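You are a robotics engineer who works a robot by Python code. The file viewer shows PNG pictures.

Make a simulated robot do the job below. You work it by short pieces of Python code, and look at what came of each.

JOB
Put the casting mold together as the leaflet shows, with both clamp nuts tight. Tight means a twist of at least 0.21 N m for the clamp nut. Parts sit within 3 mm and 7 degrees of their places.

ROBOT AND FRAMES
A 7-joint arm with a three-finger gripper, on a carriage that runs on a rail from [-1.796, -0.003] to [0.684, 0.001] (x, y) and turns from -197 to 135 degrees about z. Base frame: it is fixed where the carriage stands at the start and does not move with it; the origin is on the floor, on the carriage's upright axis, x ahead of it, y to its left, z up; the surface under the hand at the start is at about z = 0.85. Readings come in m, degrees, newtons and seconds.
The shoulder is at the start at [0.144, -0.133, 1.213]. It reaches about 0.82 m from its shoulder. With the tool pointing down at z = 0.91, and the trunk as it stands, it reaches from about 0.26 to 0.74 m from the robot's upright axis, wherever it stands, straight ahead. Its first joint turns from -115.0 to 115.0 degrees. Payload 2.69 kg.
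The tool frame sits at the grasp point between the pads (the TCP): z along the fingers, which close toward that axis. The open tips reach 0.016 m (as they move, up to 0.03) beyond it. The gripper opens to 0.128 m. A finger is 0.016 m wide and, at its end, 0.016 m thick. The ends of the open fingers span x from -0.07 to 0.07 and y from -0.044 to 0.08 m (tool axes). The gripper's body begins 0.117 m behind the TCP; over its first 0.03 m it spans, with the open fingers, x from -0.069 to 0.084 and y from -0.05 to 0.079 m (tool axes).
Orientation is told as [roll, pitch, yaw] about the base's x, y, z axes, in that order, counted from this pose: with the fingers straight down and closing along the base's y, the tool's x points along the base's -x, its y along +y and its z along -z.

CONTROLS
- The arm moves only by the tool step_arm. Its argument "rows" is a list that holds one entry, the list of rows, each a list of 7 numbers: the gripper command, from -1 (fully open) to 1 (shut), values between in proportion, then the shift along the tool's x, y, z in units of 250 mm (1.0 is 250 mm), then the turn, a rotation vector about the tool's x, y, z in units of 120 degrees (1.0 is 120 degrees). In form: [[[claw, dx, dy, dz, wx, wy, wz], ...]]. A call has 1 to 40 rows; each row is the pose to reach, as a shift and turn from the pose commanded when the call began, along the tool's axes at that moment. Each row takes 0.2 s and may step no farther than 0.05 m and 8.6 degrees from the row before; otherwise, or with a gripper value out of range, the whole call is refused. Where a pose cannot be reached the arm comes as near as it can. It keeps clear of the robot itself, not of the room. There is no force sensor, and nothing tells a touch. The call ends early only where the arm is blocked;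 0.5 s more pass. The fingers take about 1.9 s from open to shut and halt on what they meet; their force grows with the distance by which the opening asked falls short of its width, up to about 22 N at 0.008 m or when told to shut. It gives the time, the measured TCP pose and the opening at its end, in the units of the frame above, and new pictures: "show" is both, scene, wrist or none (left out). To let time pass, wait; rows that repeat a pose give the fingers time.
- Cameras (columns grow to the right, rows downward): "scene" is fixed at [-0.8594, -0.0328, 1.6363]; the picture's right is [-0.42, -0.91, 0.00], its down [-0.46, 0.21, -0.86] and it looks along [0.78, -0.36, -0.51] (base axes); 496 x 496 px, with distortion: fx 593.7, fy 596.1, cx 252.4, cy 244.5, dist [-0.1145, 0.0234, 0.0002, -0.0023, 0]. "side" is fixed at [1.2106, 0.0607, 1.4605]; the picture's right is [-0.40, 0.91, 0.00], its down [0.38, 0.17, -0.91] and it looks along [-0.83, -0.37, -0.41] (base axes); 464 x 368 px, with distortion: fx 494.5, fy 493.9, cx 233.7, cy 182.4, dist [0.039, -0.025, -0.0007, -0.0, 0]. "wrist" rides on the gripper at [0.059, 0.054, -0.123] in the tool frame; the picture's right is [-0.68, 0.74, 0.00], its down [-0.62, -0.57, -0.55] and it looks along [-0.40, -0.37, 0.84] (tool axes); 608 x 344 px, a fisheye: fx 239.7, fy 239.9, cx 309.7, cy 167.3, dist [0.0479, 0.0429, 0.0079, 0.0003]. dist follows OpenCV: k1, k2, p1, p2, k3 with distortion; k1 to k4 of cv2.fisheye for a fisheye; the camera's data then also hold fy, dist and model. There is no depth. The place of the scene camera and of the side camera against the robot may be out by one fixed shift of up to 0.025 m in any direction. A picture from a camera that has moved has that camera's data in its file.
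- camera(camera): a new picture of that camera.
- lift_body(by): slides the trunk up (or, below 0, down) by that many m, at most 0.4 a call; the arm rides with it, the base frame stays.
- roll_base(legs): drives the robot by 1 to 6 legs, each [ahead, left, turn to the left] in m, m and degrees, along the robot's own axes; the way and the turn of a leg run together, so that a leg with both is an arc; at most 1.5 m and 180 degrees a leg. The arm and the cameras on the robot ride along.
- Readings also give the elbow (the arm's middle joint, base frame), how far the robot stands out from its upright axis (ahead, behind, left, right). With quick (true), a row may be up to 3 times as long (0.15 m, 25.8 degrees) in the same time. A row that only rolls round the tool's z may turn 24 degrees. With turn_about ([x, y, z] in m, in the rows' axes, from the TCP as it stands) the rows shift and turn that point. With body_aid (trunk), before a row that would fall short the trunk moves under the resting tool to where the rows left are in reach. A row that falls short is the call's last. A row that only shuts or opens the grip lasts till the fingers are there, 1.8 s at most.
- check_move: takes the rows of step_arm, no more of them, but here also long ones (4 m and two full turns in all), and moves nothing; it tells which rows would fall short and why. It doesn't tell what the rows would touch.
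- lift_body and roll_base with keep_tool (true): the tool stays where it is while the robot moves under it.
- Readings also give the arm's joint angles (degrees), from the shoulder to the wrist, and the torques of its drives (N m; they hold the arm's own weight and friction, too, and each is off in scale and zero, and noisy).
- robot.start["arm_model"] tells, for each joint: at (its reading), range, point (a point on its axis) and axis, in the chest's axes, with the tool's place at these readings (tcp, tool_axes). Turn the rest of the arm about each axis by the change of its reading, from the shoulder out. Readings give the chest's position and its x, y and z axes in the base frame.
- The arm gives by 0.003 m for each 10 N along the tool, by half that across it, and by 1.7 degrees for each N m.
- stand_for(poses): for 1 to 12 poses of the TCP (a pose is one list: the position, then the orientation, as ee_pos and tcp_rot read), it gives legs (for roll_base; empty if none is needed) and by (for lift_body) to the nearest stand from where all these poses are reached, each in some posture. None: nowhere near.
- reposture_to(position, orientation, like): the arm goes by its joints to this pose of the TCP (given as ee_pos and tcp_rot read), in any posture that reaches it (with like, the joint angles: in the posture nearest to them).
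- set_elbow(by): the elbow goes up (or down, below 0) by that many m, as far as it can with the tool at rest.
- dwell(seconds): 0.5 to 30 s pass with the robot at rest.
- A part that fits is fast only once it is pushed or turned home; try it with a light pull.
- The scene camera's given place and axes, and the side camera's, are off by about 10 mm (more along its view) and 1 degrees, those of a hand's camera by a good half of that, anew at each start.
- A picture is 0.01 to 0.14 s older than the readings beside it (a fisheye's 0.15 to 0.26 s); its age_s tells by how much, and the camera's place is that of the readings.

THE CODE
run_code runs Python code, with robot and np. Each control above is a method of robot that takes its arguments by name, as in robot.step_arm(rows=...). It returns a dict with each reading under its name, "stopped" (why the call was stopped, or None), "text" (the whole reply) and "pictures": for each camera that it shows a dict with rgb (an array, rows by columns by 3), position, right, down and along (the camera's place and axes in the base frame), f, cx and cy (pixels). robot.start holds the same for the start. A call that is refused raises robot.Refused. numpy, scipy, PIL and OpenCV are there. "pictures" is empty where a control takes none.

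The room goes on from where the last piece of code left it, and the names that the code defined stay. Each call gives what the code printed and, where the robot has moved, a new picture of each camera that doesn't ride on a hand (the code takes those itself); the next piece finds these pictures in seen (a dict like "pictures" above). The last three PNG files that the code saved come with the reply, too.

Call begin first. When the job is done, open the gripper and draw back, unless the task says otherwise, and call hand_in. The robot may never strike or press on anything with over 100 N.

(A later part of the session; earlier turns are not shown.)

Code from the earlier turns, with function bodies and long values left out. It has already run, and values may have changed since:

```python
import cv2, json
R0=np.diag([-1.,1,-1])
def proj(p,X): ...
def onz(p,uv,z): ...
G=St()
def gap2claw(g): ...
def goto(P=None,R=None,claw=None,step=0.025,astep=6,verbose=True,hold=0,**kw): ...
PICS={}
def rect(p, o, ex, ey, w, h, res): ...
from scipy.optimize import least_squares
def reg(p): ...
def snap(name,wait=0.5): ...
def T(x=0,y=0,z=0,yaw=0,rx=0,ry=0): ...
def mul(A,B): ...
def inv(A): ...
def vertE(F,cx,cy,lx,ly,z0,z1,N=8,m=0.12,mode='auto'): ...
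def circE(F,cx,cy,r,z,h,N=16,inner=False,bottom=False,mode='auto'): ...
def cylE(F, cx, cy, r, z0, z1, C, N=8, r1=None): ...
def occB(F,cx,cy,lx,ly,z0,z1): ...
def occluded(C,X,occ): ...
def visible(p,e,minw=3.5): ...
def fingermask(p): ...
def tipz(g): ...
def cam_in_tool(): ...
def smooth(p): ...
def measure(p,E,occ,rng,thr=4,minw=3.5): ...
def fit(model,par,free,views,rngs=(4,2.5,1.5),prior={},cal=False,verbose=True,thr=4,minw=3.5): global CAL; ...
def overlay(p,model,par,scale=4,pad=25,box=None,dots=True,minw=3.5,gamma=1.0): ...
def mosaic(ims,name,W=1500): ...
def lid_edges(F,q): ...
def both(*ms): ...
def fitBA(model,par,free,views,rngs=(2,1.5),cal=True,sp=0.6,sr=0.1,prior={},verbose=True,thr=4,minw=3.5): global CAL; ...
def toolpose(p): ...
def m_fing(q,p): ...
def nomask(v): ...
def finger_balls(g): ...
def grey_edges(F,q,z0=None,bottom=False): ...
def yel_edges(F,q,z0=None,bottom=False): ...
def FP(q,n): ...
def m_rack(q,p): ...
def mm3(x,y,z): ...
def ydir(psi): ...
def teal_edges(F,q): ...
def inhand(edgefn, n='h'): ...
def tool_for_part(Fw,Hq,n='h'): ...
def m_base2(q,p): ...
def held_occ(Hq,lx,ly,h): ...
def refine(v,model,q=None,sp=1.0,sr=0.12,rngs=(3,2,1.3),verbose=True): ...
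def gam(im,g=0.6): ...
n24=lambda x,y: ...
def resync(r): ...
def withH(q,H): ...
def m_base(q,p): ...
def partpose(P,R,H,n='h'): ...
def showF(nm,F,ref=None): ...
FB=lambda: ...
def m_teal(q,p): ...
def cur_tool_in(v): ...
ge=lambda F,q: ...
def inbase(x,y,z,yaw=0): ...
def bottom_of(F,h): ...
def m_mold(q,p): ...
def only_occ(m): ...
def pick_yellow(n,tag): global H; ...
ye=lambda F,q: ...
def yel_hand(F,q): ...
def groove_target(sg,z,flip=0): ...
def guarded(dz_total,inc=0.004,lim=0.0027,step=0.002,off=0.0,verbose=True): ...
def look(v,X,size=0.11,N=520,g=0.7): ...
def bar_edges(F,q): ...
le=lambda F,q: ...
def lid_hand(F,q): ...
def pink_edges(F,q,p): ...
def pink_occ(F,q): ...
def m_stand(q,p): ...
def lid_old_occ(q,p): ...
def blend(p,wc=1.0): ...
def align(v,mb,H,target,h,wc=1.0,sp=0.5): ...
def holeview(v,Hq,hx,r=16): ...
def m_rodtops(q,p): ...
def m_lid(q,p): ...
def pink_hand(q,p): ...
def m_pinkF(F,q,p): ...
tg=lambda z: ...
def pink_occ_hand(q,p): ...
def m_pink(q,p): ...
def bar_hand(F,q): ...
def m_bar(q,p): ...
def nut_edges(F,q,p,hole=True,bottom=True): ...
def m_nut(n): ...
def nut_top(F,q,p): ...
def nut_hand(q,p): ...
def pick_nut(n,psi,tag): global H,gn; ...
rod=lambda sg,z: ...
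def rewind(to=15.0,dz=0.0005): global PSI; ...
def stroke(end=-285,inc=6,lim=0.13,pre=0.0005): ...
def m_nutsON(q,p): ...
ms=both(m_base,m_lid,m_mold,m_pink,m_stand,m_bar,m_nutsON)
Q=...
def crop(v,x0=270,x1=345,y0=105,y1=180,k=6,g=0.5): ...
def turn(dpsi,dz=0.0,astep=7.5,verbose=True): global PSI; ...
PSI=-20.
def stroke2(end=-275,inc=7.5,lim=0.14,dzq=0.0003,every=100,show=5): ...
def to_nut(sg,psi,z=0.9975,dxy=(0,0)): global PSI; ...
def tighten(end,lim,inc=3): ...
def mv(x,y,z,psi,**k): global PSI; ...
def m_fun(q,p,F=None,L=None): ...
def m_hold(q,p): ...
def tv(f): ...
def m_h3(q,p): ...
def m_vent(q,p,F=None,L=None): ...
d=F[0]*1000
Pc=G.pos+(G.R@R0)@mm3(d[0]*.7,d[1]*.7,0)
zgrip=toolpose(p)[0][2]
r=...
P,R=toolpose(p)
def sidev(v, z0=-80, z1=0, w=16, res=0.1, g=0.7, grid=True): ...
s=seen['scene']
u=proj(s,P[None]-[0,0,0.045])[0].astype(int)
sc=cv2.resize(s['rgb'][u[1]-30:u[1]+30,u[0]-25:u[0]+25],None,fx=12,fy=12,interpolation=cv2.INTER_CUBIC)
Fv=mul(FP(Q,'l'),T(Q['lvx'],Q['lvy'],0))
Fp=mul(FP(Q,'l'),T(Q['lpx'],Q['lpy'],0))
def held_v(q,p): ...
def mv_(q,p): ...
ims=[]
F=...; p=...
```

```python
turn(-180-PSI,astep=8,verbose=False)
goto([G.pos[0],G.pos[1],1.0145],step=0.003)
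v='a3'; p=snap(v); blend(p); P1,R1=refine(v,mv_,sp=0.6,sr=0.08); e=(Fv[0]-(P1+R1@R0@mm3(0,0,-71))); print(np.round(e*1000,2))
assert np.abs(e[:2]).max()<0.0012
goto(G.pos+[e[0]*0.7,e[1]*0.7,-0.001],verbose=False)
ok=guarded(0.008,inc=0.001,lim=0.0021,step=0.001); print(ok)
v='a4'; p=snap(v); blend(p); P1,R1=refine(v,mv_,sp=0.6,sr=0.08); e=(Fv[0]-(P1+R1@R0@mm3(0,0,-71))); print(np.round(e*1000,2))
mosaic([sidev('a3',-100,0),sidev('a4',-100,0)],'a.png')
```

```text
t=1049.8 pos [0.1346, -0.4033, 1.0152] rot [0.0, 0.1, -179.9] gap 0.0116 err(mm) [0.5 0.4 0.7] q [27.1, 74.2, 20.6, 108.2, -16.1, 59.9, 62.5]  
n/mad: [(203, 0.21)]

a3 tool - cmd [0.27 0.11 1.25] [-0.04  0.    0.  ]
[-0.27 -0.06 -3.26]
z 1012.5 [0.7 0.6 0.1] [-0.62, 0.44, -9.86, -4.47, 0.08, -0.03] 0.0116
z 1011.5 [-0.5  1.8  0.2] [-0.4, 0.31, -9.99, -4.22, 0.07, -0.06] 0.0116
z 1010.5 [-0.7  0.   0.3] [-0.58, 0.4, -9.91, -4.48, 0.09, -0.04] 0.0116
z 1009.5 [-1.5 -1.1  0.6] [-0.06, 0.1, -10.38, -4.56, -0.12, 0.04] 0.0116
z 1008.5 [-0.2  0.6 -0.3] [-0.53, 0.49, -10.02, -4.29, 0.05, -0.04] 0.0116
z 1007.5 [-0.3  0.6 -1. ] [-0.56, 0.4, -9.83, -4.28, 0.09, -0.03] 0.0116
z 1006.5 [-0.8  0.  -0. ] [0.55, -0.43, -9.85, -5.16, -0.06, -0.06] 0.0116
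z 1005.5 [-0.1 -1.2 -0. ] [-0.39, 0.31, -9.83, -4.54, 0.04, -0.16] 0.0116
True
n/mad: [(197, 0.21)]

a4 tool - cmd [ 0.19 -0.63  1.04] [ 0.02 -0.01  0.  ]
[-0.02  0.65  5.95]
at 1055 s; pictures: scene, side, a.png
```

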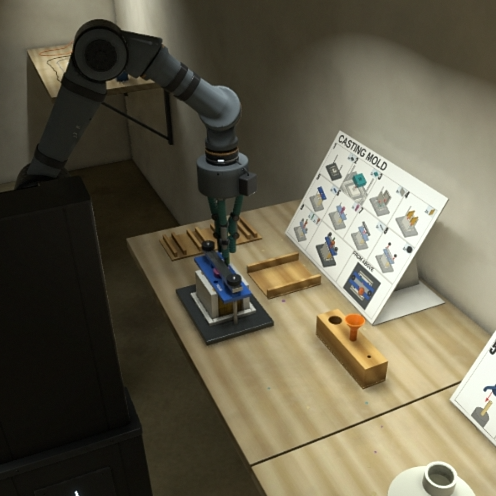

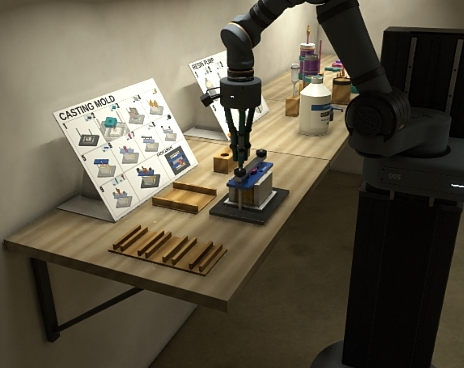

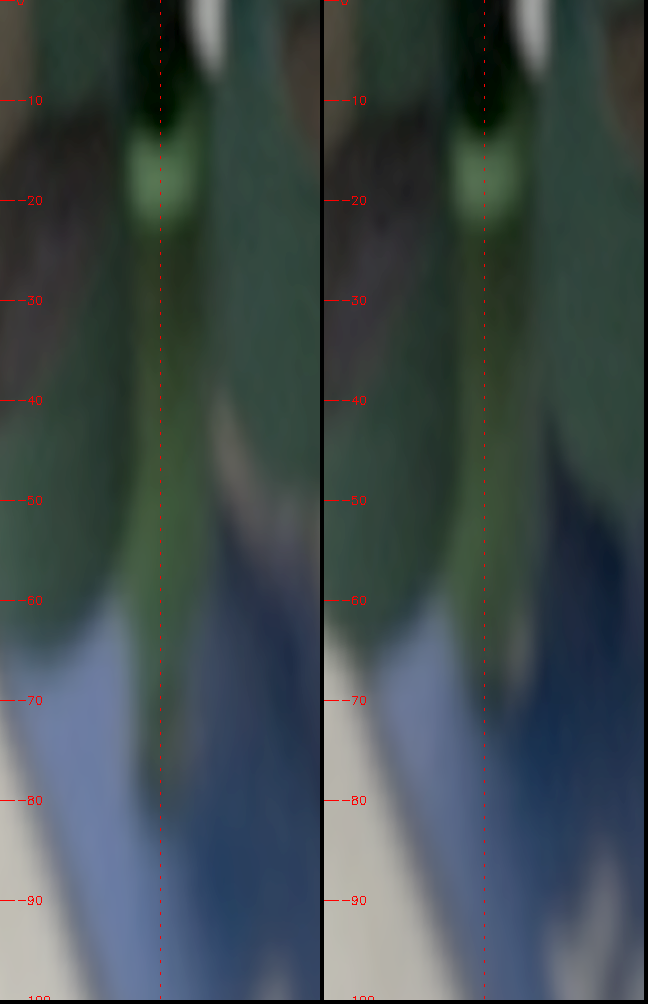

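```python
goto(G.pos+mm3(0,0.3,0),verbose=False)
ok=guarded(0.0145,inc=0.001,lim=0.0021,step=0.001); print(ok)
v='a5'; p=snap(v); blend(p); P1,R1=refine(v,mv_,sp=0.9,sr=0.08); print(P1, 'shoulder z',P1[2]*1000-53.2)
mosaic([sidev('z2',-100,0),sidev('a5',-100,0)],'a.png')
```

```text
z 1004.5 [ 0.2 -0.3 -0.3] [-0.67, 0.42, -10.04, -4.07, 0.03, -0.06] 0.0116
z 1003.5 [-0.4 -1.3 -0.8] [0.44, -0.39, -9.87, -4.64, -0.05, 0.02] 0.0116
z 1002.5 [-0.6 -1.6  0.4] [-0.23, 0.15, -9.78, -4.4, 0.05, -0.01] 0.0116
z 1001.5 [ 0.4 -0.6  0.5] [-0.53, 0.47, -9.96, -4.36, 0.07, -0.05] 0.0116
z 1000.5 [ 0.5 -0.4 -0. ] [-0.68, 0.55, -9.98, -4.48, 0.06, -0.04] 0.0116
z 999.5 [ 0.5 -0.3  1.1] [-0.25, 0.32, -10.31, -4.61, -0.01, 0.0] 0.0116
z 998.5 [-0.7 -0.7  1.1] [-0.36, -0.04, -9.93, -4.76, -0.19, -0.06] 0.0116
z 997.5 [-0.2 -1.2 -1.3] [-0.22, 0.58, -10.08, -4.0, 0.1, -0.07] 0.0116
z 996.5 [ 1.2 -0.5 -1.5] [-0.49, 0.5, -10.06, -4.09, 0.03, 0.02] 0.0116
z 995.5 [-0.2 -0.4 -0.2] [-0.32, 0.29, -9.98, -4.32, 0.05, -0.07] 0.0116
z 994.5 [1.3 0.5 0.7] [-0.26, 0.05, -9.91, -4.23, -0.12, 0.29] 0.0116
z 993.5 [1.3 0.5 1.7] [-0.24, 0.41, -8.81, -3.84, 0.03, -0.03] 0.0116
z 992.5 [1.3 0.5 2.6] [-0.24, 0.48, -7.9, -3.33, -0.01, -0.09] 0.0116
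lagging
False
n/mad: [(195, 0.21)]

a5 tool - cmd [0.46 0.17 3.02] [-0.05  0.02 -0.  ]
[ 0.1344 -0.4033  0.9955] shoulder z 942.32411625154
at 1062 s; pictures: scene, side, a.png
```

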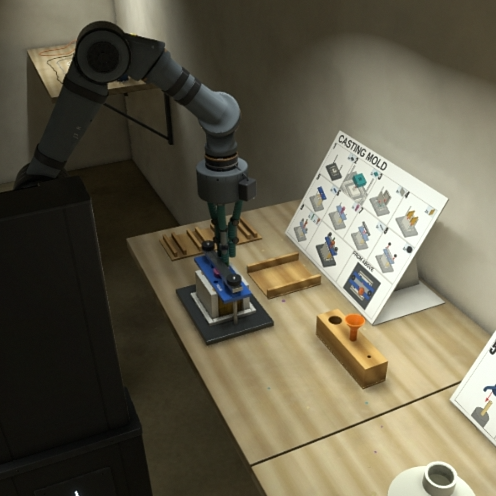

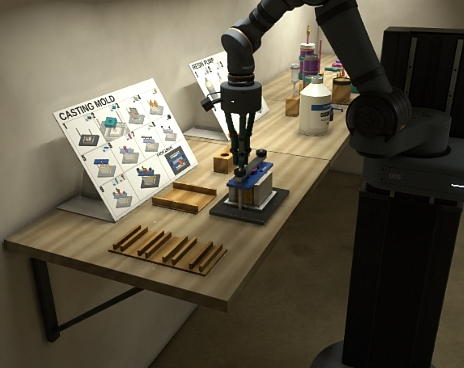

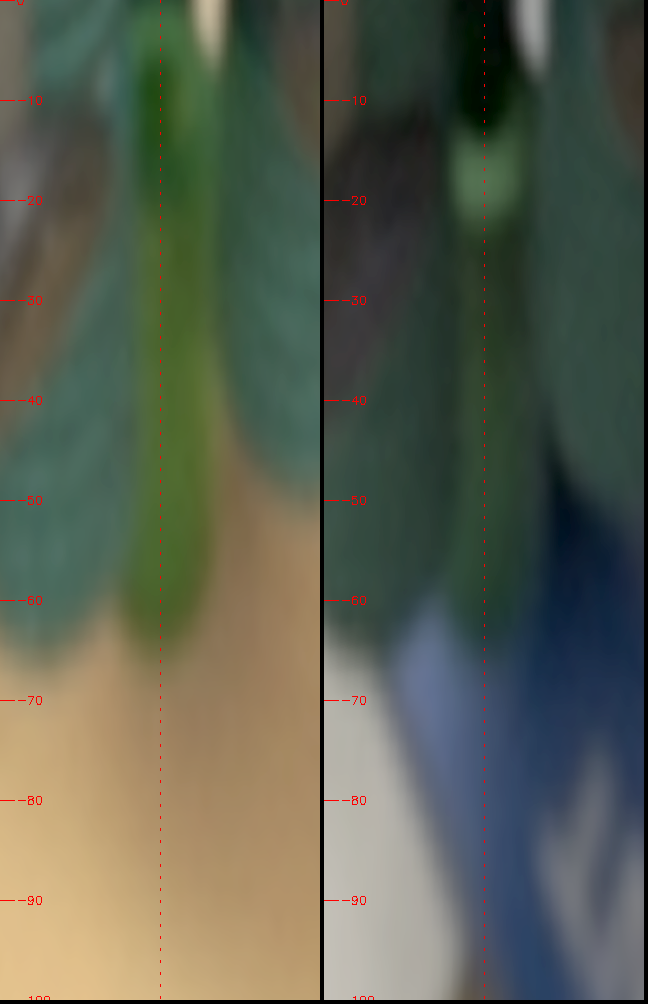

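```python
goto(G.pos+mm3(0,0,2.2),step=0.001)
goto(claw=gap2claw(0.026)); p=snap('a6'); blend(p)
goto([G.pos[0],G.pos[1],1.025],step=0.005); goto([G.pos[0],G.pos[1],1.05],step=0.01); p=snap('a7'); blend(p)
P1,R1=refine('a7',ms,sp=0.7,sr=0.08)
Q.update(Wx=134.1,Wy=-403.7,Wz=985,Wyaw=0,Wrx=0,Wry=0)
m_ventin=lambda q,p:m_vent(q,p,FP(q,'W'),43)
q=fit(m_ventin,Q,['Wx','Wy','Wz'],['a6','a7'],rngs=(3,2,1.3),minw=0)
mosaic([overlay(v,m_ventin,q,scale=5,gamma=0.6,minw=0,pad=45) for v in ['a6','a7']],'a.png')
```

```text
t=1063.1 pos [0.1353, -0.4029, 0.9952] rot [0.1, 0.1, -179.9] gap 0.0116 err(mm) [1.3 0.5 0.5] q [26.1, 75.3, 23.1, 109.7, -14.7, 55.1, 63.8]  
t=1063.9 pos [0.1354, -0.4029, 0.9952] rot [0.0, 0.1, -179.9] gap 0.0258 err(mm) [1.4 0.5 0.5] q [26.1, 75.3, 23.1, 109.7, -14.7, 55.1, 63.8]  
t=1066.1 pos [0.134, -0.4034, 1.0257] rot [0.1, 0.1, -179.9] gap 0.0258 err(mm) [0.  0.  0.7] q [27.6, 73.6, 19.3, 107.4, -16.9, 62.3, 61.8]  
t=1067.1 pos [0.134, -0.4026, 1.0498] rot [0.1, 0.1, -179.9] gap 0.0258 err(mm) [ 0.   0.8 -0.2] q [29.0, 72.0, 16.5, 105.0, -18.9, 68.7, 60.0]  
n/mad: [(219, 0.23)]

a7 tool - cmd [ 0.25 -0.16  1.43] [-0.11 -0.01 -0.02]
n/mad: [(22, 0.61), (36, 0.2)]
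Wx=134.60(0.81), Wy=-403.37(0.76), Wz=985.46(2.19)
at 1068 s; pictures: scene, side, a.png
```

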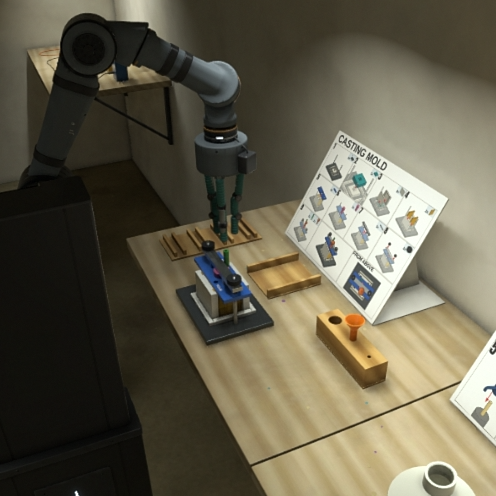

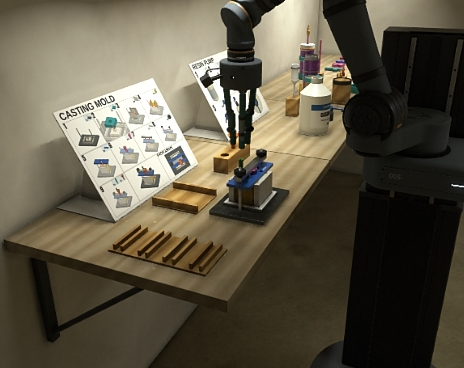

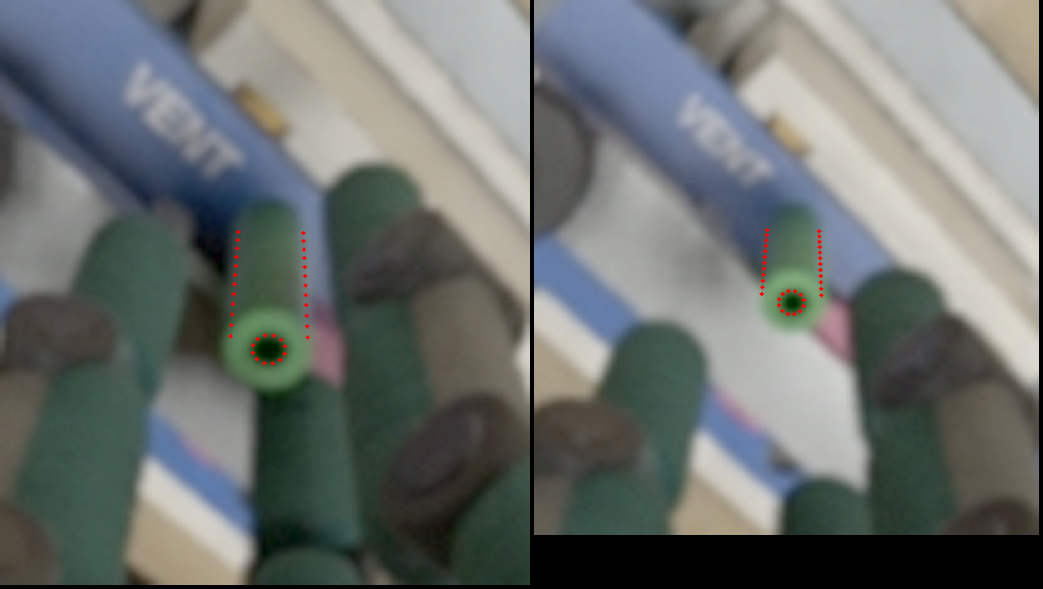

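```python
Q.update(Wx=134.3,Wy=-403.6,Wz=985)
mv(G.pos[0],G.pos[1],1.06,-180,claw=gap2claw(0.054))
mv(-0.02,-0.47,1.06,-120); mv(Q['Ux']/1000,Q['Uy']/1000,1.02,-72)
mv(Q['Ux']/1000,Q['Uy']/1000,0.985,-72,step=0.008)
p=snap('b0'); blend(p); P1,R1=refine('b0',m_hold,sp=0.6,sr=0.08)
q=fit(m_fun,Q,['Ux','Uy'],['b0'],rngs=(1.5,1.3),minw=0)
F=mul(inv((P1,R1@R0)),FP(q,'U')); showF('funnel in tool',F)
mosaic([overlay('b0',m_fun,q,scale=5,gamma=0.7,minw=0,pad=50)],'a.png')
```

```text
t=1068.4 pos [0.1346, -0.4025, 1.0595] rot [0.1, 0.0, -179.8] gap 0.0536 err(mm) [ 0.6  0.9 -0.5] q [29.6, 71.3, 15.5, 103.9, -19.8, 71.2, 59.2]  
t=1070.8 pos [-0.0198, -0.4704, 1.0595] rot [-0.1, -0.1, -120.0] gap 0.0536 err(mm) [ 0.2 -0.4 -0.5] q [56.4, 59.8, 24.6, 89.5, -22.1, 77.8, -18.1]  
t=1072.8 pos [-0.139, -0.5475, 1.0207] rot [0.1, 0.4, -71.8] gap 0.0536 err(mm) [0.3 0.7 0.7] q [81.8, 37.6, 42.9, 66.2, -24.7, 84.6, -72.0]  
t=1074.2 pos [-0.1393, -0.548, 0.9853] rot [0.0, 0.3, -72.0] gap 0.0536 err(mm) [0.  0.2 0.3] q [79.2, 40.9, 45.8, 69.3, -21.9, 76.8, -69.7]  
n/mad: [(54, 0.04)]

b0 tool - cmd [-0.67  0.75  0.29] [ 0.25  0.16 -0.01]
n/mad: [(30, 0.46)]
Ux=-140.65(0.21), Uy=-548.34(0.22)
funnel in tool [  0.88  -0.86 -38.08] [-0.25 -0.16 72.01]
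at 1075 s; pictures: scene, side, a.png
```

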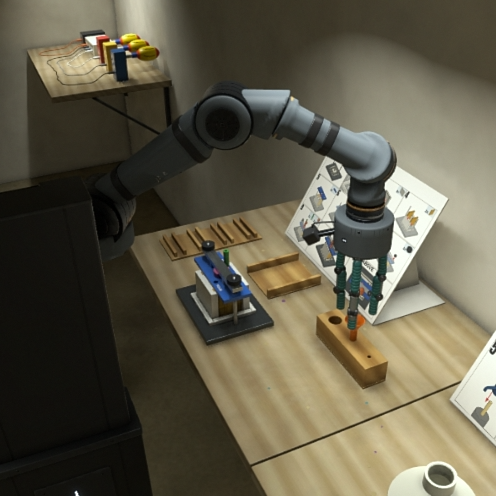

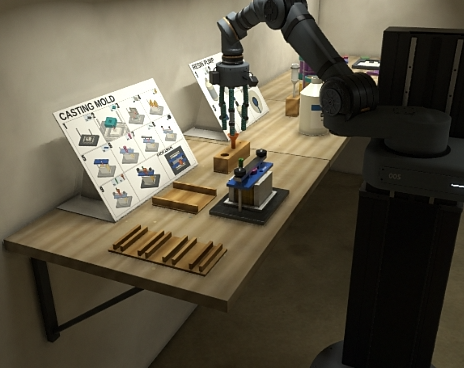

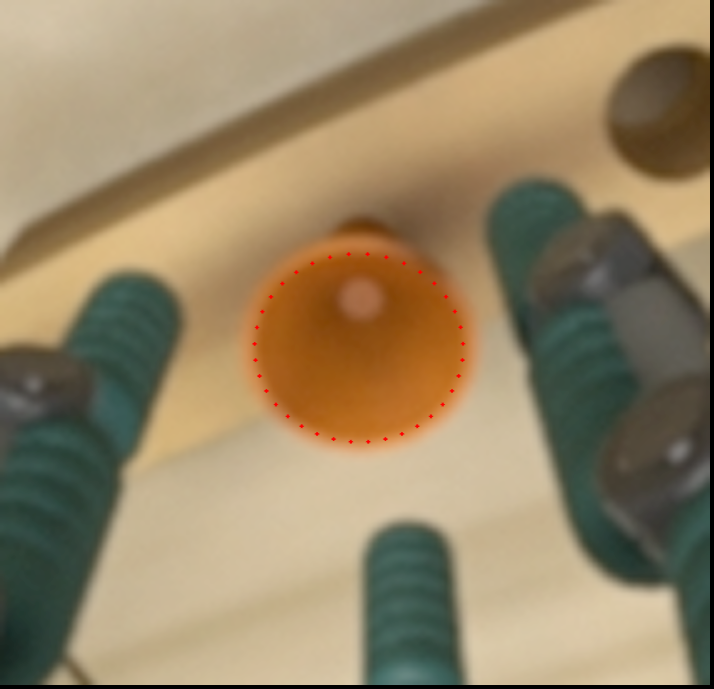

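```python
from scipy.ndimage import map_coordinates, gaussian_filter
def redmap(p):
    im=p['rgb'].astype(float); im=gaussian_filter(im,(0.5,0.5,0)); return im[...,0]-im[...,1]-0.25*(im[...,1]-im[...,2])
def rim_pts(v,F,r0=18.5,N=48,rng=3.5):
    p=PICS[v]; M=redmap(p); fingermask(p); out=[]
    for a in np.arange(N)*2*np.pi/N:
        rr=np.linspace(r0-rng,r0+rng,36); X=np.c_[rr*np.cos(a),rr*np.sin(a),0*rr]/1000@F[1].T+F[0]; uv=proj(p,X)
        s=map_coordinates(M,[uv[:,1],uv[:,0]],order=1); rgb=p['rgb'][int(round(uv[-1,1])),int(round(uv[-1,0]))].astype(int)
        lo=s[-4:].mean(); hi=s[:12].mean()
        if hi-lo<30 or lo>35: continue
        mid=lo+0.5*(min(hi,lo+65)-lo); i=np.where(s>mid)[0].max()
        if i>=len(s)-1: continue
        t=(s[i]-mid)/(s[i]-s[i+1]); out.append(uv[i]*(1-t)+uv[i+1]*t)
    return np.array(out)
def rimfit(views,x0,free=(0,1,2,3)):
    x=np.array(x0,float)
    for it in range(2):
        pts={v:rim_pts(v,T(x[0],x[1],x[2]),x[3]) for v in views}
        def res(y):
            z=x.copy(); z[list(free)]=y; o=[]
            for v in views:
                W=np.array([onz(PICS[v],u,z[2]/1000) for u in pts[v]]).reshape(-1,3)*1000; o.append(np.hypot(W[:,0]-z[0],W[:,1]-z[1])-z[3])
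            return np.concatenate(o)
        so=least_squares(res,x[list(free)],loss='cauchy',f_scale=0.3); x[list(free)]=so.x
    print([len(pts[v]) for v in views],'mad %.2f'%np.median(np.abs(so.fun)),np.round(x,2)); return x
for v in ['y0','y1','y2']: refine(v,m_hold,sp=0.6,sr=0.08,verbose=False)
xr=rimfit(['y0','y1','y2','b0'],[-140,-548.3,947,18.5])
for v in ['y0','y1','y2','b0']: rimfit([v],xr,free=(0,1,3))
```

```text
[48, 48, 45, 46] mad 0.12 [-139.74 -548.17  946.75   19.1 ]
[48] mad 0.09 [-139.86 -547.99  946.75   18.92]
[48] mad 0.09 [-139.62 -548.27  946.75   19.11]
[45] mad 0.06 [-139.56 -548.18  946.75   19.18]
[46] mad 0.04 [-140.39 -548.19  946.75   19.19]
at 1075 s; pictures: none, as the robot has not moved
```

```python
Q.update(Ux=-139.9,Uy=-548.2,Uz=947.0,Uo=19.1)
mv(G.pos[0]-0.0004,G.pos[1]-0.0004,0.962,-72,step=0.005)
p=snap('b1'); blend(p); P1,R1=refine('b1',m_hold,sp=0.6,sr=0.08); x=rimfit(['b1'],[-140,-548.2,947,19.1],free=(0,1,3)); e=mm3(x[0],x[1],0)-P1; print(np.round(e*1000,2))
if np.abs(e[:2]).max()>0.0006: goto(G.pos+[e[0]*.7,e[1]*.7,0])
goto(claw=gap2claw(0.041)); r=goto(claw=gap2claw(0.031)); print(r['joint torques'])
p=snap('b2'); blend(p); P2,R2=refine('b2',m_hold,sp=0.6,sr=0.08); zgripU=P2[2]; print(zgripU)
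mosaic([crop(v,k=4,x0=250,x1=365,y0=70,y1=190,g=0.7) for v in ['b1','b2']],'a.png')
```

```text
t=1075.9 pos [-0.1395, -0.549, 0.9615] rot [0.0, 0.3, -72.0] gap 0.0536 err(mm) [ 0.2 -0.4 -0.5] q [78.1, 42.1, 48.2, 70.2, -20.5, 72.8, -68.4]  
n/mad: [(55, 0.05)]

b1 tool - cmd [-0.29  0.1   0.2 ] [0.24 0.12 0.01]
[48] mad 0.07 [-140.2  -547.96  947.     18.99]
[  -0.18    0.49 -962.2 ]
t=1077.0 pos [-0.1395, -0.5489, 0.962] rot [0.0, 0.3, -72.0] gap 0.0406 err(mm) [ 0.2 -0.3  0. ] q [78.1, 42.2, 48.1, 70.3, -20.5, 72.7, -68.5]  
t=1077.8 pos [-0.1395, -0.5489, 0.962] rot [0.0, 0.3, -72.0] gap 0.036 err(mm) [ 0.2 -0.3  0. ] q [78.1, 42.2, 48.1, 70.3, -20.5, 72.7, -68.5]  
[0.04, 0.2, -14.05, -5.0, -0.02, 0.08, -0.03]
n/mad: [(55, 0.07)]

b2 tool - cmd [-0.01 -0.07 -0.26] [0.23 0.09 0.01]
0.9617437631529727
at 1078 s; pictures: scene, side, a.png
```

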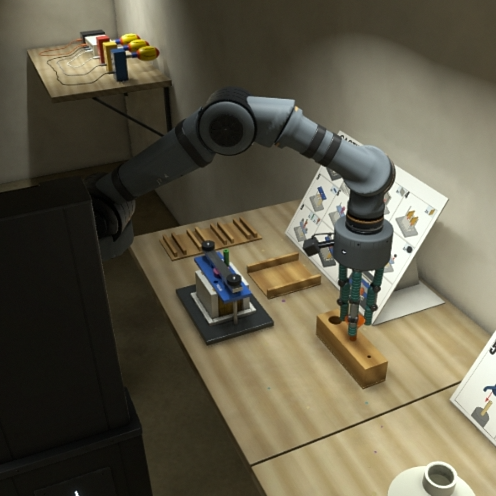

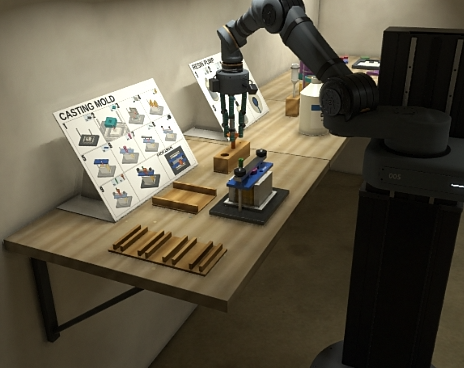

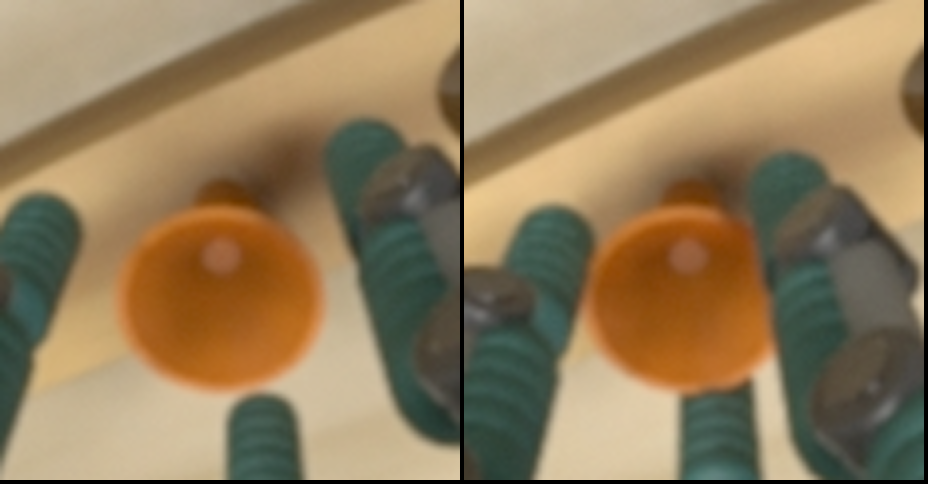

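```python
for i in range(3):
    r=goto(G.pos+[0,0,0.004],step=0.002); print(r['joint torques'])
goto(G.pos+[0,0,0.020],step=0.004); p=snap('b3'); blend(p); P3,R3=refine('b3',m_hold,sp=0.6,sr=0.08)
goto(G.pos+[0,0,0.012],step=0.004); p=snap('b4'); blend(p); P4,R4=refine('b4',m_hold,sp=0.6,sr=0.08)
mosaic([sidev(v,-115,-20) for v in ['b2','b3','b4']]+[crop('b4',k=4,x0=250,x1=365,y0=70,y1=190,g=0.7)],'a.png')
```

```text
t=1079.0 pos [-0.1385, -0.5481, 0.9664] rot [-0.1, 0.3, -72.0] gap 0.036 err(mm) [1.2 0.5 0.4] q [78.3, 42.0, 47.7, 70.1, -20.7, 73.3, -68.6]  
[0.25, -0.21, -13.93, -5.19, -0.06, 0.16, -0.03]
t=1079.7 pos [-0.1388, -0.5484, 0.9701] rot [0.0, 0.3, -72.0] gap 0.036 err(mm) [0.9 0.2 0.1] q [78.5, 41.7, 47.4, 69.9, -20.9, 74.1, -68.8]  
[0.32, -0.32, -14.03, -5.33, -0.05, 0.13, -0.03]
t=1080.4 pos [-0.1392, -0.5488, 0.9733] rot [0.0, 0.3, -72.0] gap 0.036 err(mm) [ 0.5 -0.2 -0.7] q [78.7, 41.4, 47.0, 69.7, -21.2, 74.8, -69.0]  
[0.32, -0.08, -14.49, -4.83, -0.07, 0.16, -0.06]
t=1081.8 pos [-0.1393, -0.5489, 0.994] rot [0.0, 0.3, -72.0] gap 0.036 err(mm) [ 0.4 -0.3  0. ] q [80.0, 39.9, 45.1, 68.5, -22.5, 78.7, -70.2]  
n/mad: [(55, 0.05)]

b3 tool - cmd [-0.56 -0.04 -0.24] [0.23 0.16 0.01]
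t=1083.4 pos [-0.1395, -0.5488, 1.0063] rot [0.0, 0.3, -72.0] gap 0.036 err(mm) [ 0.2 -0.2  0.3] q [80.8, 38.8, 43.9, 67.7, -23.5, 81.3, -70.9]  
n/mad: [(61, 0.08)]

b4 tool - cmd [-0.48  0.15  0.06] [0.24 0.1  0.01]
at 1084 s; pictures: scene, side, a.png
```

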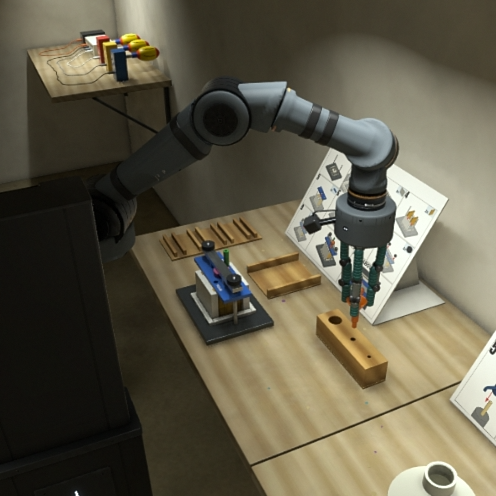

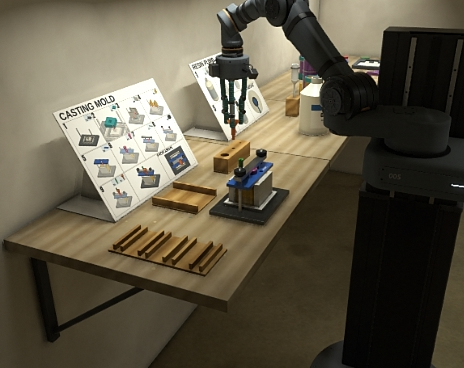

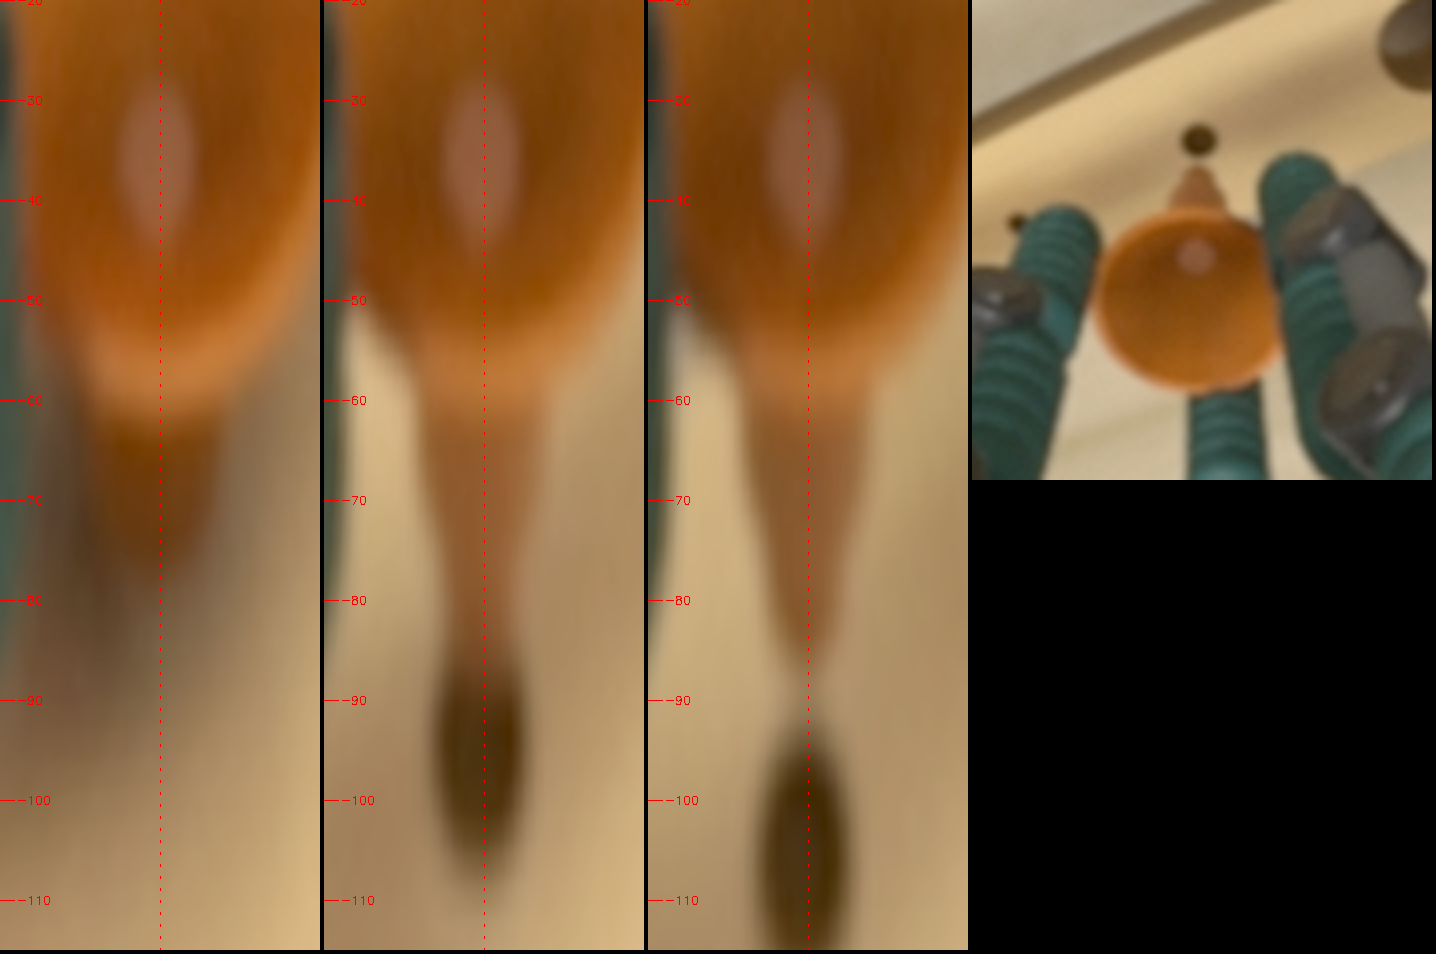

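```python
mv(G.pos[0],G.pos[1],1.088,-72,step=0.015)
mv(-0.02,-0.45,1.092,-72); mv(Fp[0][0],Fp[0][1],1.09,-72); print(G.last['finger_gap'])
mv(Fp[0][0],Fp[0][1],1.045,-72,step=0.012); mv(Fp[0][0],Fp[0][1],1.034,-72,step=0.004)
def mu_(q,p):
    E,O=ms(q,p); P,R=toolpose(p); F=(P,R@R0)
    O=O+[occB(F,0,0,38,38,-22,-13),occB(mul(F,T(0,0,0,45)),0,0,38,38,-22,-13),occB(F,0,0,15,15,-63,-20),occB(F,0,0,10,10,-82,-60),occB(FP(q,'W'),0,0,13,13,-43,1)]
    return E,O
ims=[]
for v,a in [('c0',-72),('c1',-140),('c2',0)]:
    if a!=PSI: turn(a-PSI,astep=8,verbose=False)
    p=snap(v); blend(p); P1,R1=refine(v,mu_,sp=0.6,sr=0.08)
    F=inv((P1,R1@R0)); print(a,'hole in tool',np.round(mul(F,Fp)[0]*1000,2),' world err of tip',np.round((Fp[0]-(P1+R1@R0@mm3(0,0,-80)))*1000,2)); ims.append(sidev(v,-115,-20))
mosaic(ims,'a.png')
```

```text
t=1085.5 pos [-0.1397, -0.5486, 1.0883] rot [0.0, 0.3, -72.0] gap 0.036 err(mm) [ 0.  -0.   0.3] q [88.4, 29.1, 38.6, 57.7, -31.5, 101.0, -76.7]  
t=1087.5 pos [-0.0194, -0.4496, 1.0915] rot [0.0, 0.1, -72.0] gap 0.036 err(mm) [ 0.6  0.4 -0.5] q [66.0, 49.1, 15.2, 96.4, -23.2, 81.0, -66.4]  
t=1089.5 pos [0.0946, -0.3641, 1.09] rot [0.0, 0.1, -72.0] gap 0.036 err(mm) [ 0.5 -1.3  0. ] q [49.7, 55.7, -1.2, 118.4, -20.7, 74.1, -54.2]  
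0.036
t=1090.6 pos [0.0937, -0.3628, 1.0445] rot [0.1, 0.1, -72.0] gap 0.036 err(mm) [-0.4  0.  -0.5] q [48.3, 57.7, 3.2, 125.0, -16.3, 60.7, -50.4]  
t=1091.5 pos [0.0929, -0.3624, 1.0328] rot [0.1, 0.1, -72.0] gap 0.036 err(mm) [-1.2  0.4 -1.2] q [48.0, 58.3, 4.5, 126.6, -15.2, 57.3, -49.7]  
n/mad: [(224, 0.25)]

c0 tool - cmd [-0.24  0.67  1.24] [ 0.03  0.   -0.04]
-72 hole in tool [  0.75   0.01 -93.75]  world err of tip [  0.24  -0.7  -13.75]
n/mad: [(245, 0.31)]

c1 tool - cmd [-0.16  0.41  1.09] [-0.   -0.02 -0.04]
-140 hole in tool [  0.16   0.39 -93.59]  world err of tip [  0.13  -0.4  -13.59]
n/mad: [(192, 0.31)]

c2 tool - cmd [-0.98 -0.18  0.29] [-0.04  0.11 -0.01]
0 hole in tool [  1.16   0.25 -92.79]  world err of tip [  1.14   0.24 -12.79]
at 1099 s; pictures: scene, side, a.png
```

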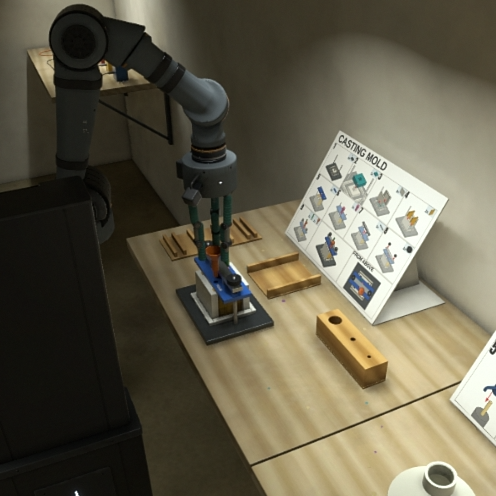

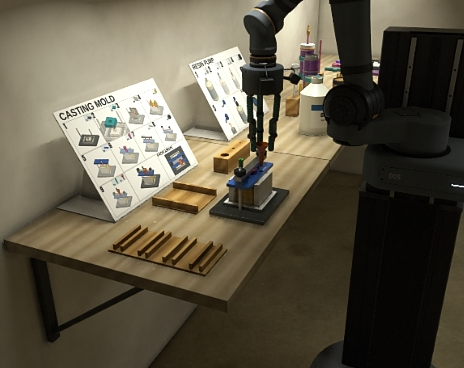

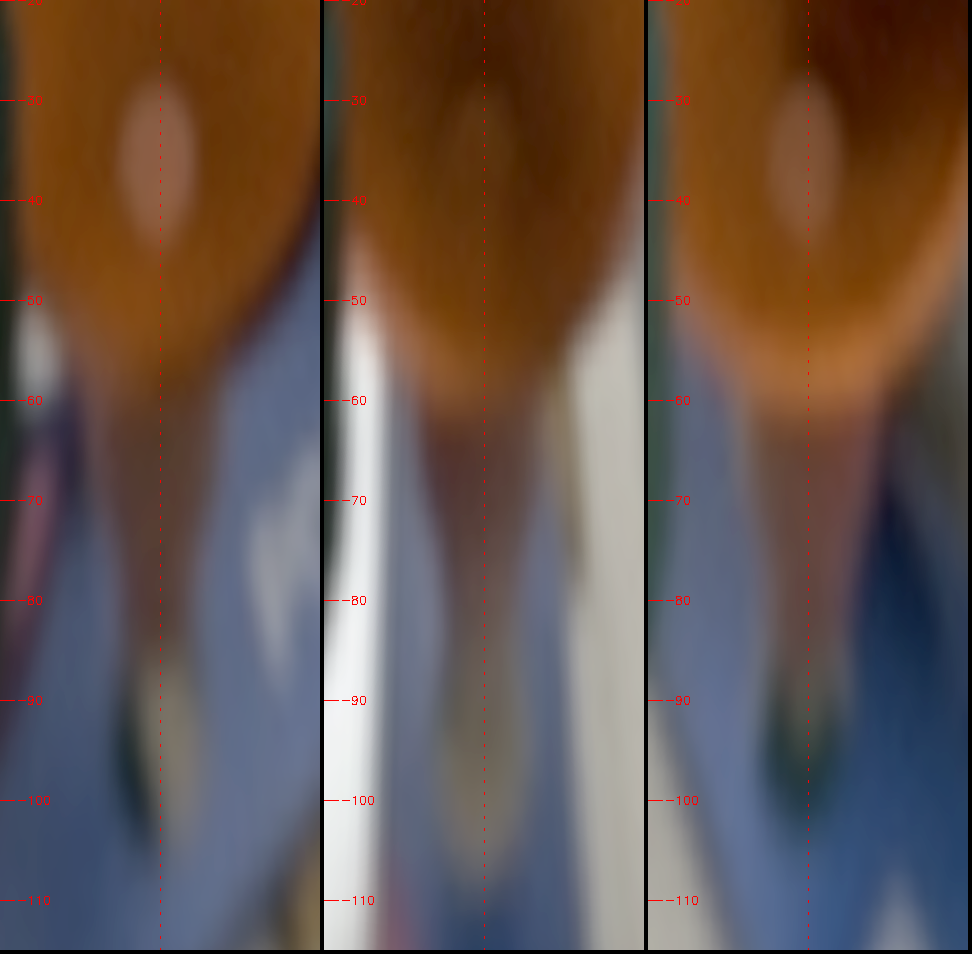

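```python
turn(-72-PSI,astep=8,verbose=False)
goto([G.pos[0]+0.0003,G.pos[1]-0.0003,1.0235],step=0.003)
v='c3'; p=snap(v); blend(p); P1,R1=refine(v,mu_,sp=0.6,sr=0.08); tipU=mm3(0.25,-0.25,-80); e=(Fp[0]-(P1+R1@R0@tipU)); print(np.round(e*1000,2))
assert np.abs(e[:2]).max()<0.0013
goto(G.pos+[e[0]*0.7,e[1]*0.7,-0.001],verbose=False)
ok=guarded(0.008,inc=0.001,lim=0.0021,step=0.001); print(ok)
v='c4'; p=snap(v); blend(p); P1,R1=refine(v,mu_,sp=0.6,sr=0.08); e=(Fp[0]-(P1+R1@R0@tipU)); print(np.round(e*1000,2))
mosaic([sidev('c3',-105,-10),sidev('c4',-105,-10)],'a.png')
```

```text
t=1102.9 pos [0.0956, -0.3637, 1.0247] rot [0.2, 0.1, -71.9] gap 0.036 err(mm) [ 1.2 -0.6  1.2] q [47.5, 58.8, 5.9, 127.5, -14.3, 54.5, -49.2]  
n/mad: [(218, 0.26)]

c3 tool - cmd [0.01 0.43 1.87] [ 0.04 -0.12  0.16]
[-0.32  0.12 -3.88]
z 1021.5 [-0.8 -0.2  0.5] [0.17, 0.28, -6.95, -3.96, 0.03, 0.07] 0.036
z 1020.5 [-0.3 -0.4 -0.3] [-0.52, 0.36, -7.01, -4.13, 0.1, -0.02] 0.036
z 1019.5 [-0.5  0.4 -0.4] [-0.47, 0.41, -6.69, -3.96, 0.08, 0.02] 0.036
z 1018.5 [-0.4  0.4  0.7] [-0.2, 0.26, -7.15, -4.28, 0.0, 0.04] 0.036
z 1017.5 [ 0.3  0.8 -0.7] [0.31, 0.71, -6.91, -3.78, 0.1, 0.09] 0.036
z 1016.5 [-0.3  0.7 -0.2] [-0.7, 0.49, -6.79, -3.91, 0.05, -0.01] 0.036
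z 1015.5 [-0.3 -0.4  0.1] [-0.43, 0.55, -6.92, -3.76, 0.08, -0.02] 0.036
z 1014.5 [-1.2 -0.8  0.3] [-0.41, 0.61, -6.88, -4.06, 0.08, 0.01] 0.036
True
n/mad: [(212, 0.21)]

c4 tool - cmd [-0.19  0.65  1.01] [ 0.07 -0.09  0.17]
[ 0.14 -0.22  5.98]
at 1109 s; pictures: scene, side, a.png
```

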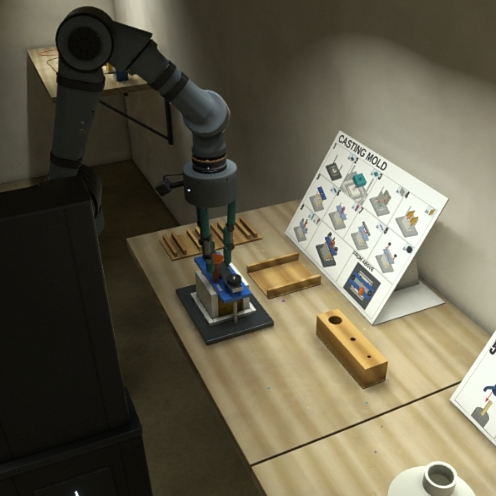

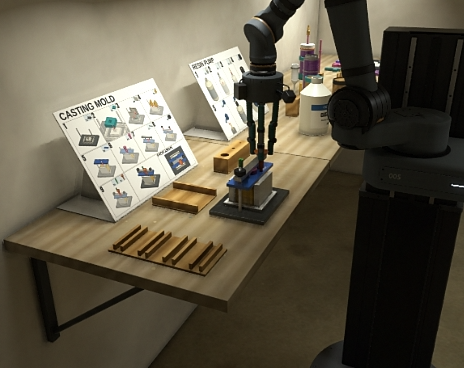

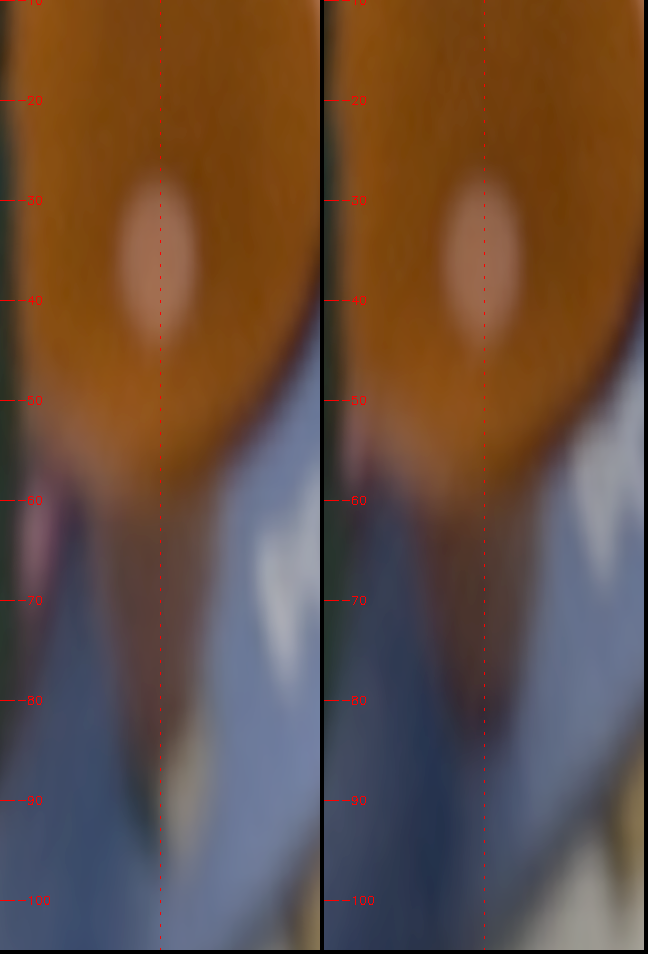

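```python
ok=guarded(0.0145,inc=0.001,lim=0.0021,step=0.001); print(ok)
v='c5'; p=snap(v); blend(p); P1,R1=refine(v,mu_,sp=0.9,sr=0.08); print(P1,'shoulder z',P1[2]*1000-61.5)
mosaic([sidev('b2',-105,-10),sidev('c5',-105,-10)],'a.png')
```

```text
z 1013.5 [-0.1  0.6 -0.3] [-0.72, 0.31, -6.77, -3.93, 0.09, -0.02] 0.036
z 1012.5 [ 0.5 -1.1  0.3] [-0.24, 0.0, -7.09, -4.41, -0.05, 0.16] 0.036
z 1011.5 [ 0.  -0.1  1. ] [-0.51, 0.46, -7.04, -3.55, 0.09, -0.02] 0.036
z 1010.5 [ 0.  -0.8 -0.1] [-0.18, 0.23, -7.02, -3.98, 0.07, 0.01] 0.036
z 1009.5 [-0.5  0.  -0.8] [-0.47, 0.58, -7.01, -3.91, 0.08, 0.0] 0.036
z 1008.5 [-0.8 -0.3  0.2] [-0.3, 0.26, -7.01, -3.79, 0.05, 0.01] 0.036
z 1007.5 [-0.8 -0.8 -1.2] [-0.69, 0.47, -7.04, -3.78, 0.09, 0.04] 0.036
z 1006.5 [-0.7 -0.7 -0.1] [-0.05, 0.12, -7.01, -3.89, 0.03, 0.04] 0.036
z 1005.5 [-0.5 -0.7 -1.3] [-0.29, 0.19, -6.88, -3.8, 0.05, -0.03] 0.036
z 1004.5 [1.5 0.5 0.3] [-0.48, 0.41, -7.33, -3.68, 0.07, 0.0] 0.036
z 1003.5 [-0.3  0.7  0.3] [-0.27, 0.33, -6.97, -3.8, 0.12, -0.04] 0.036
z 1002.5 [-0.3  0.7  1.3] [-0.01, 0.25, -5.85, -3.32, 0.07, -0.09] 0.036
z 1001.5 [-0.4  0.7  2.3] [-0.14, 0.45, -5.24, -3.02, 0.01, -0.1] 0.0356
lagging
False
n/mad: [(211, 0.24)]

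c5 tool - cmd [-0.57  0.66  3.3 ] [-0.03 -0.02  0.19]
[ 0.0936 -0.3624  1.0048] shoulder z 943.2995792180055
at 1115 s; pictures: scene, side, a.png
```

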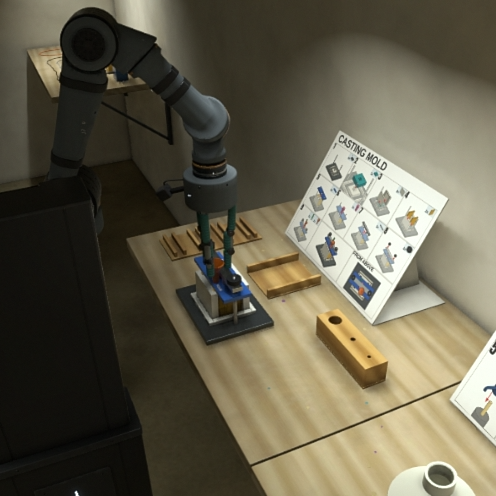

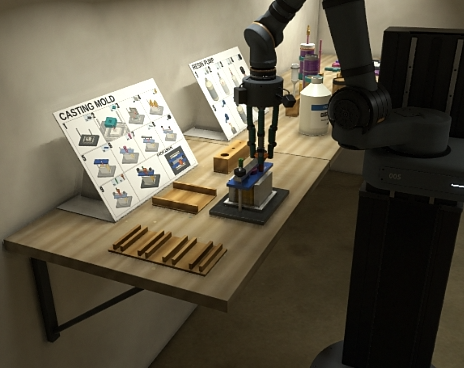

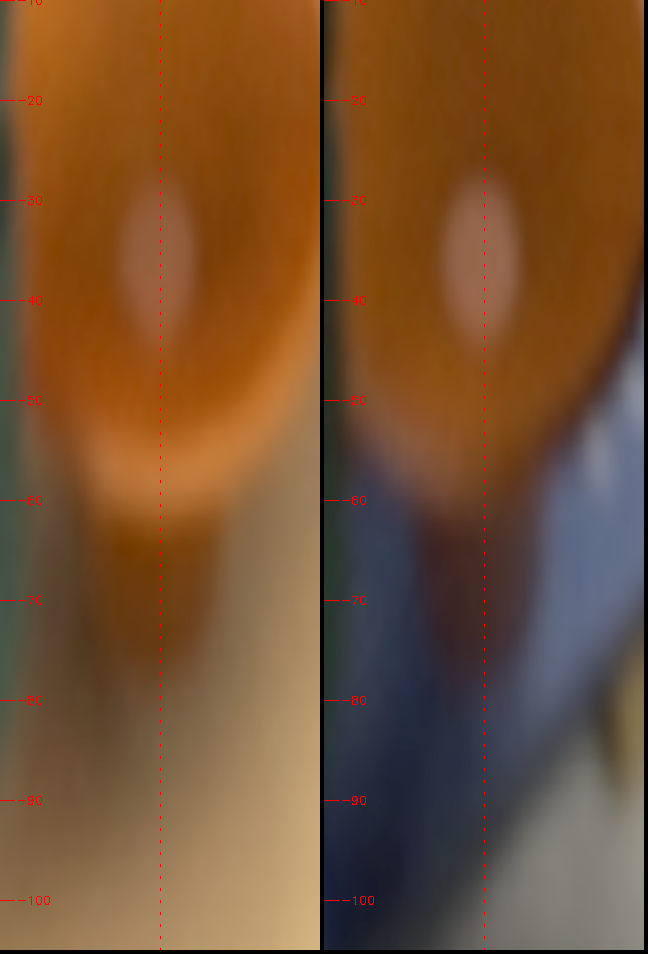

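```python
goto(G.pos+mm3(0,0.2,1.9),step=0.001)
goto(claw=gap2claw(0.052)); p=snap('c6'); blend(p)
goto([G.pos[0],G.pos[1],1.03],step=0.005); goto([G.pos[0],G.pos[1],1.055],step=0.01)
goto(claw=gap2claw(0.10))
ims=[]
for v,(x,y,z,a) in dict(d0=(0.114,-0.39,1.045,-47),d1=(0.105,-0.383,1.045,-137),d2=(0.114,-0.375,1.045,-227),d3=(0.114,-0.375,1.045,43)).items():
    if v=='d3': mv(0.13,-0.383,1.06,-90); x,a=0.14,20
    mv(x,y,z,a); p=snap(v); blend(p); ims.append(look(v,inbase(0,0,950)[0],size=0.11,N=700))
mosaic(ims,'a.png')
```

```text
t=1116.1 pos [0.0931, -0.363, 1.0042] rot [0.1, 0.1, -71.9] gap 0.0356 err(mm) [-1.1 -0.2  0.8] q [46.9, 59.9, 8.6, 129.9, -12.5, 48.3, -47.8]  
t=1116.8 pos [0.0932, -0.363, 1.0042] rot [0.1, 0.1, -71.9] gap 0.0527 err(mm) [-1.  -0.2  0.8] q [46.9, 59.9, 8.6, 130.0, -12.4, 48.2, -47.8]  
t=1118.9 pos [0.0944, -0.3621, 1.0317] rot [0.1, 0.0, -71.9] gap 0.0527 err(mm) [0.2 0.7 1.7] q [47.7, 58.7, 4.8, 126.9, -14.8, 56.4, -49.9]  
t=1119.8 pos [0.0937, -0.3625, 1.0555] rot [0.1, 0.0, -71.9] gap 0.0527 err(mm) [-0.5  0.3  0.5] q [48.6, 57.6, 1.8, 123.8, -17.1, 63.7, -51.8]  
t=1120.8 pos [0.0936, -0.363, 1.0553] rot [0.1, 0.1, -71.9] gap 0.0993 err(mm) [-0.6 -0.2  0.3] q [48.6, 57.6, 1.9, 123.7, -17.1, 63.8, -51.9]  
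t=1122.1 pos [0.1142, -0.3896, 1.0454] rot [0.4, 0.0, -46.9] gap 0.0993 err(mm) [0.2 0.4 0.4] q [49.6, 50.6, 6.6, 120.6, -16.6, 62.1, -70.3]  
t=1125.3 pos [0.1054, -0.3826, 1.0455] rot [0.2, 0.3, -137.0] gap 0.0993 err(mm) [0.4 0.4 0.5] q [40.9, 64.3, 9.4, 116.8, -16.8, 63.2, 14.4]  
t=1128.5 pos [0.113, -0.3758, 1.046] rot [-0.2, 0.0, 132.9] gap 0.0993 err(mm) [-1.  -0.8  1. ] q [31.5, 73.9, 11.8, 113.4, -17.4, 64.4, 104.0]  
t=1133.2 pos [0.1303, -0.3839, 1.0605] rot [-0.2, -0.2, -89.8] gap 0.0993 err(mm) [ 0.3 -0.9  0.5] q [42.6, 56.8, 6.2, 117.1, -18.1, 66.3, -27.7]  
t=1136.4 pos [0.1392, -0.3746, 1.046] rot [0.0, 0.1, 20.1] gap 0.0993 err(mm) [-0.8  0.4  1. ] q [54.3, 38.5, 1.5, 127.1, -16.3, 60.1, -128.9]
at 1137 s; pictures: scene, side, a.png
```

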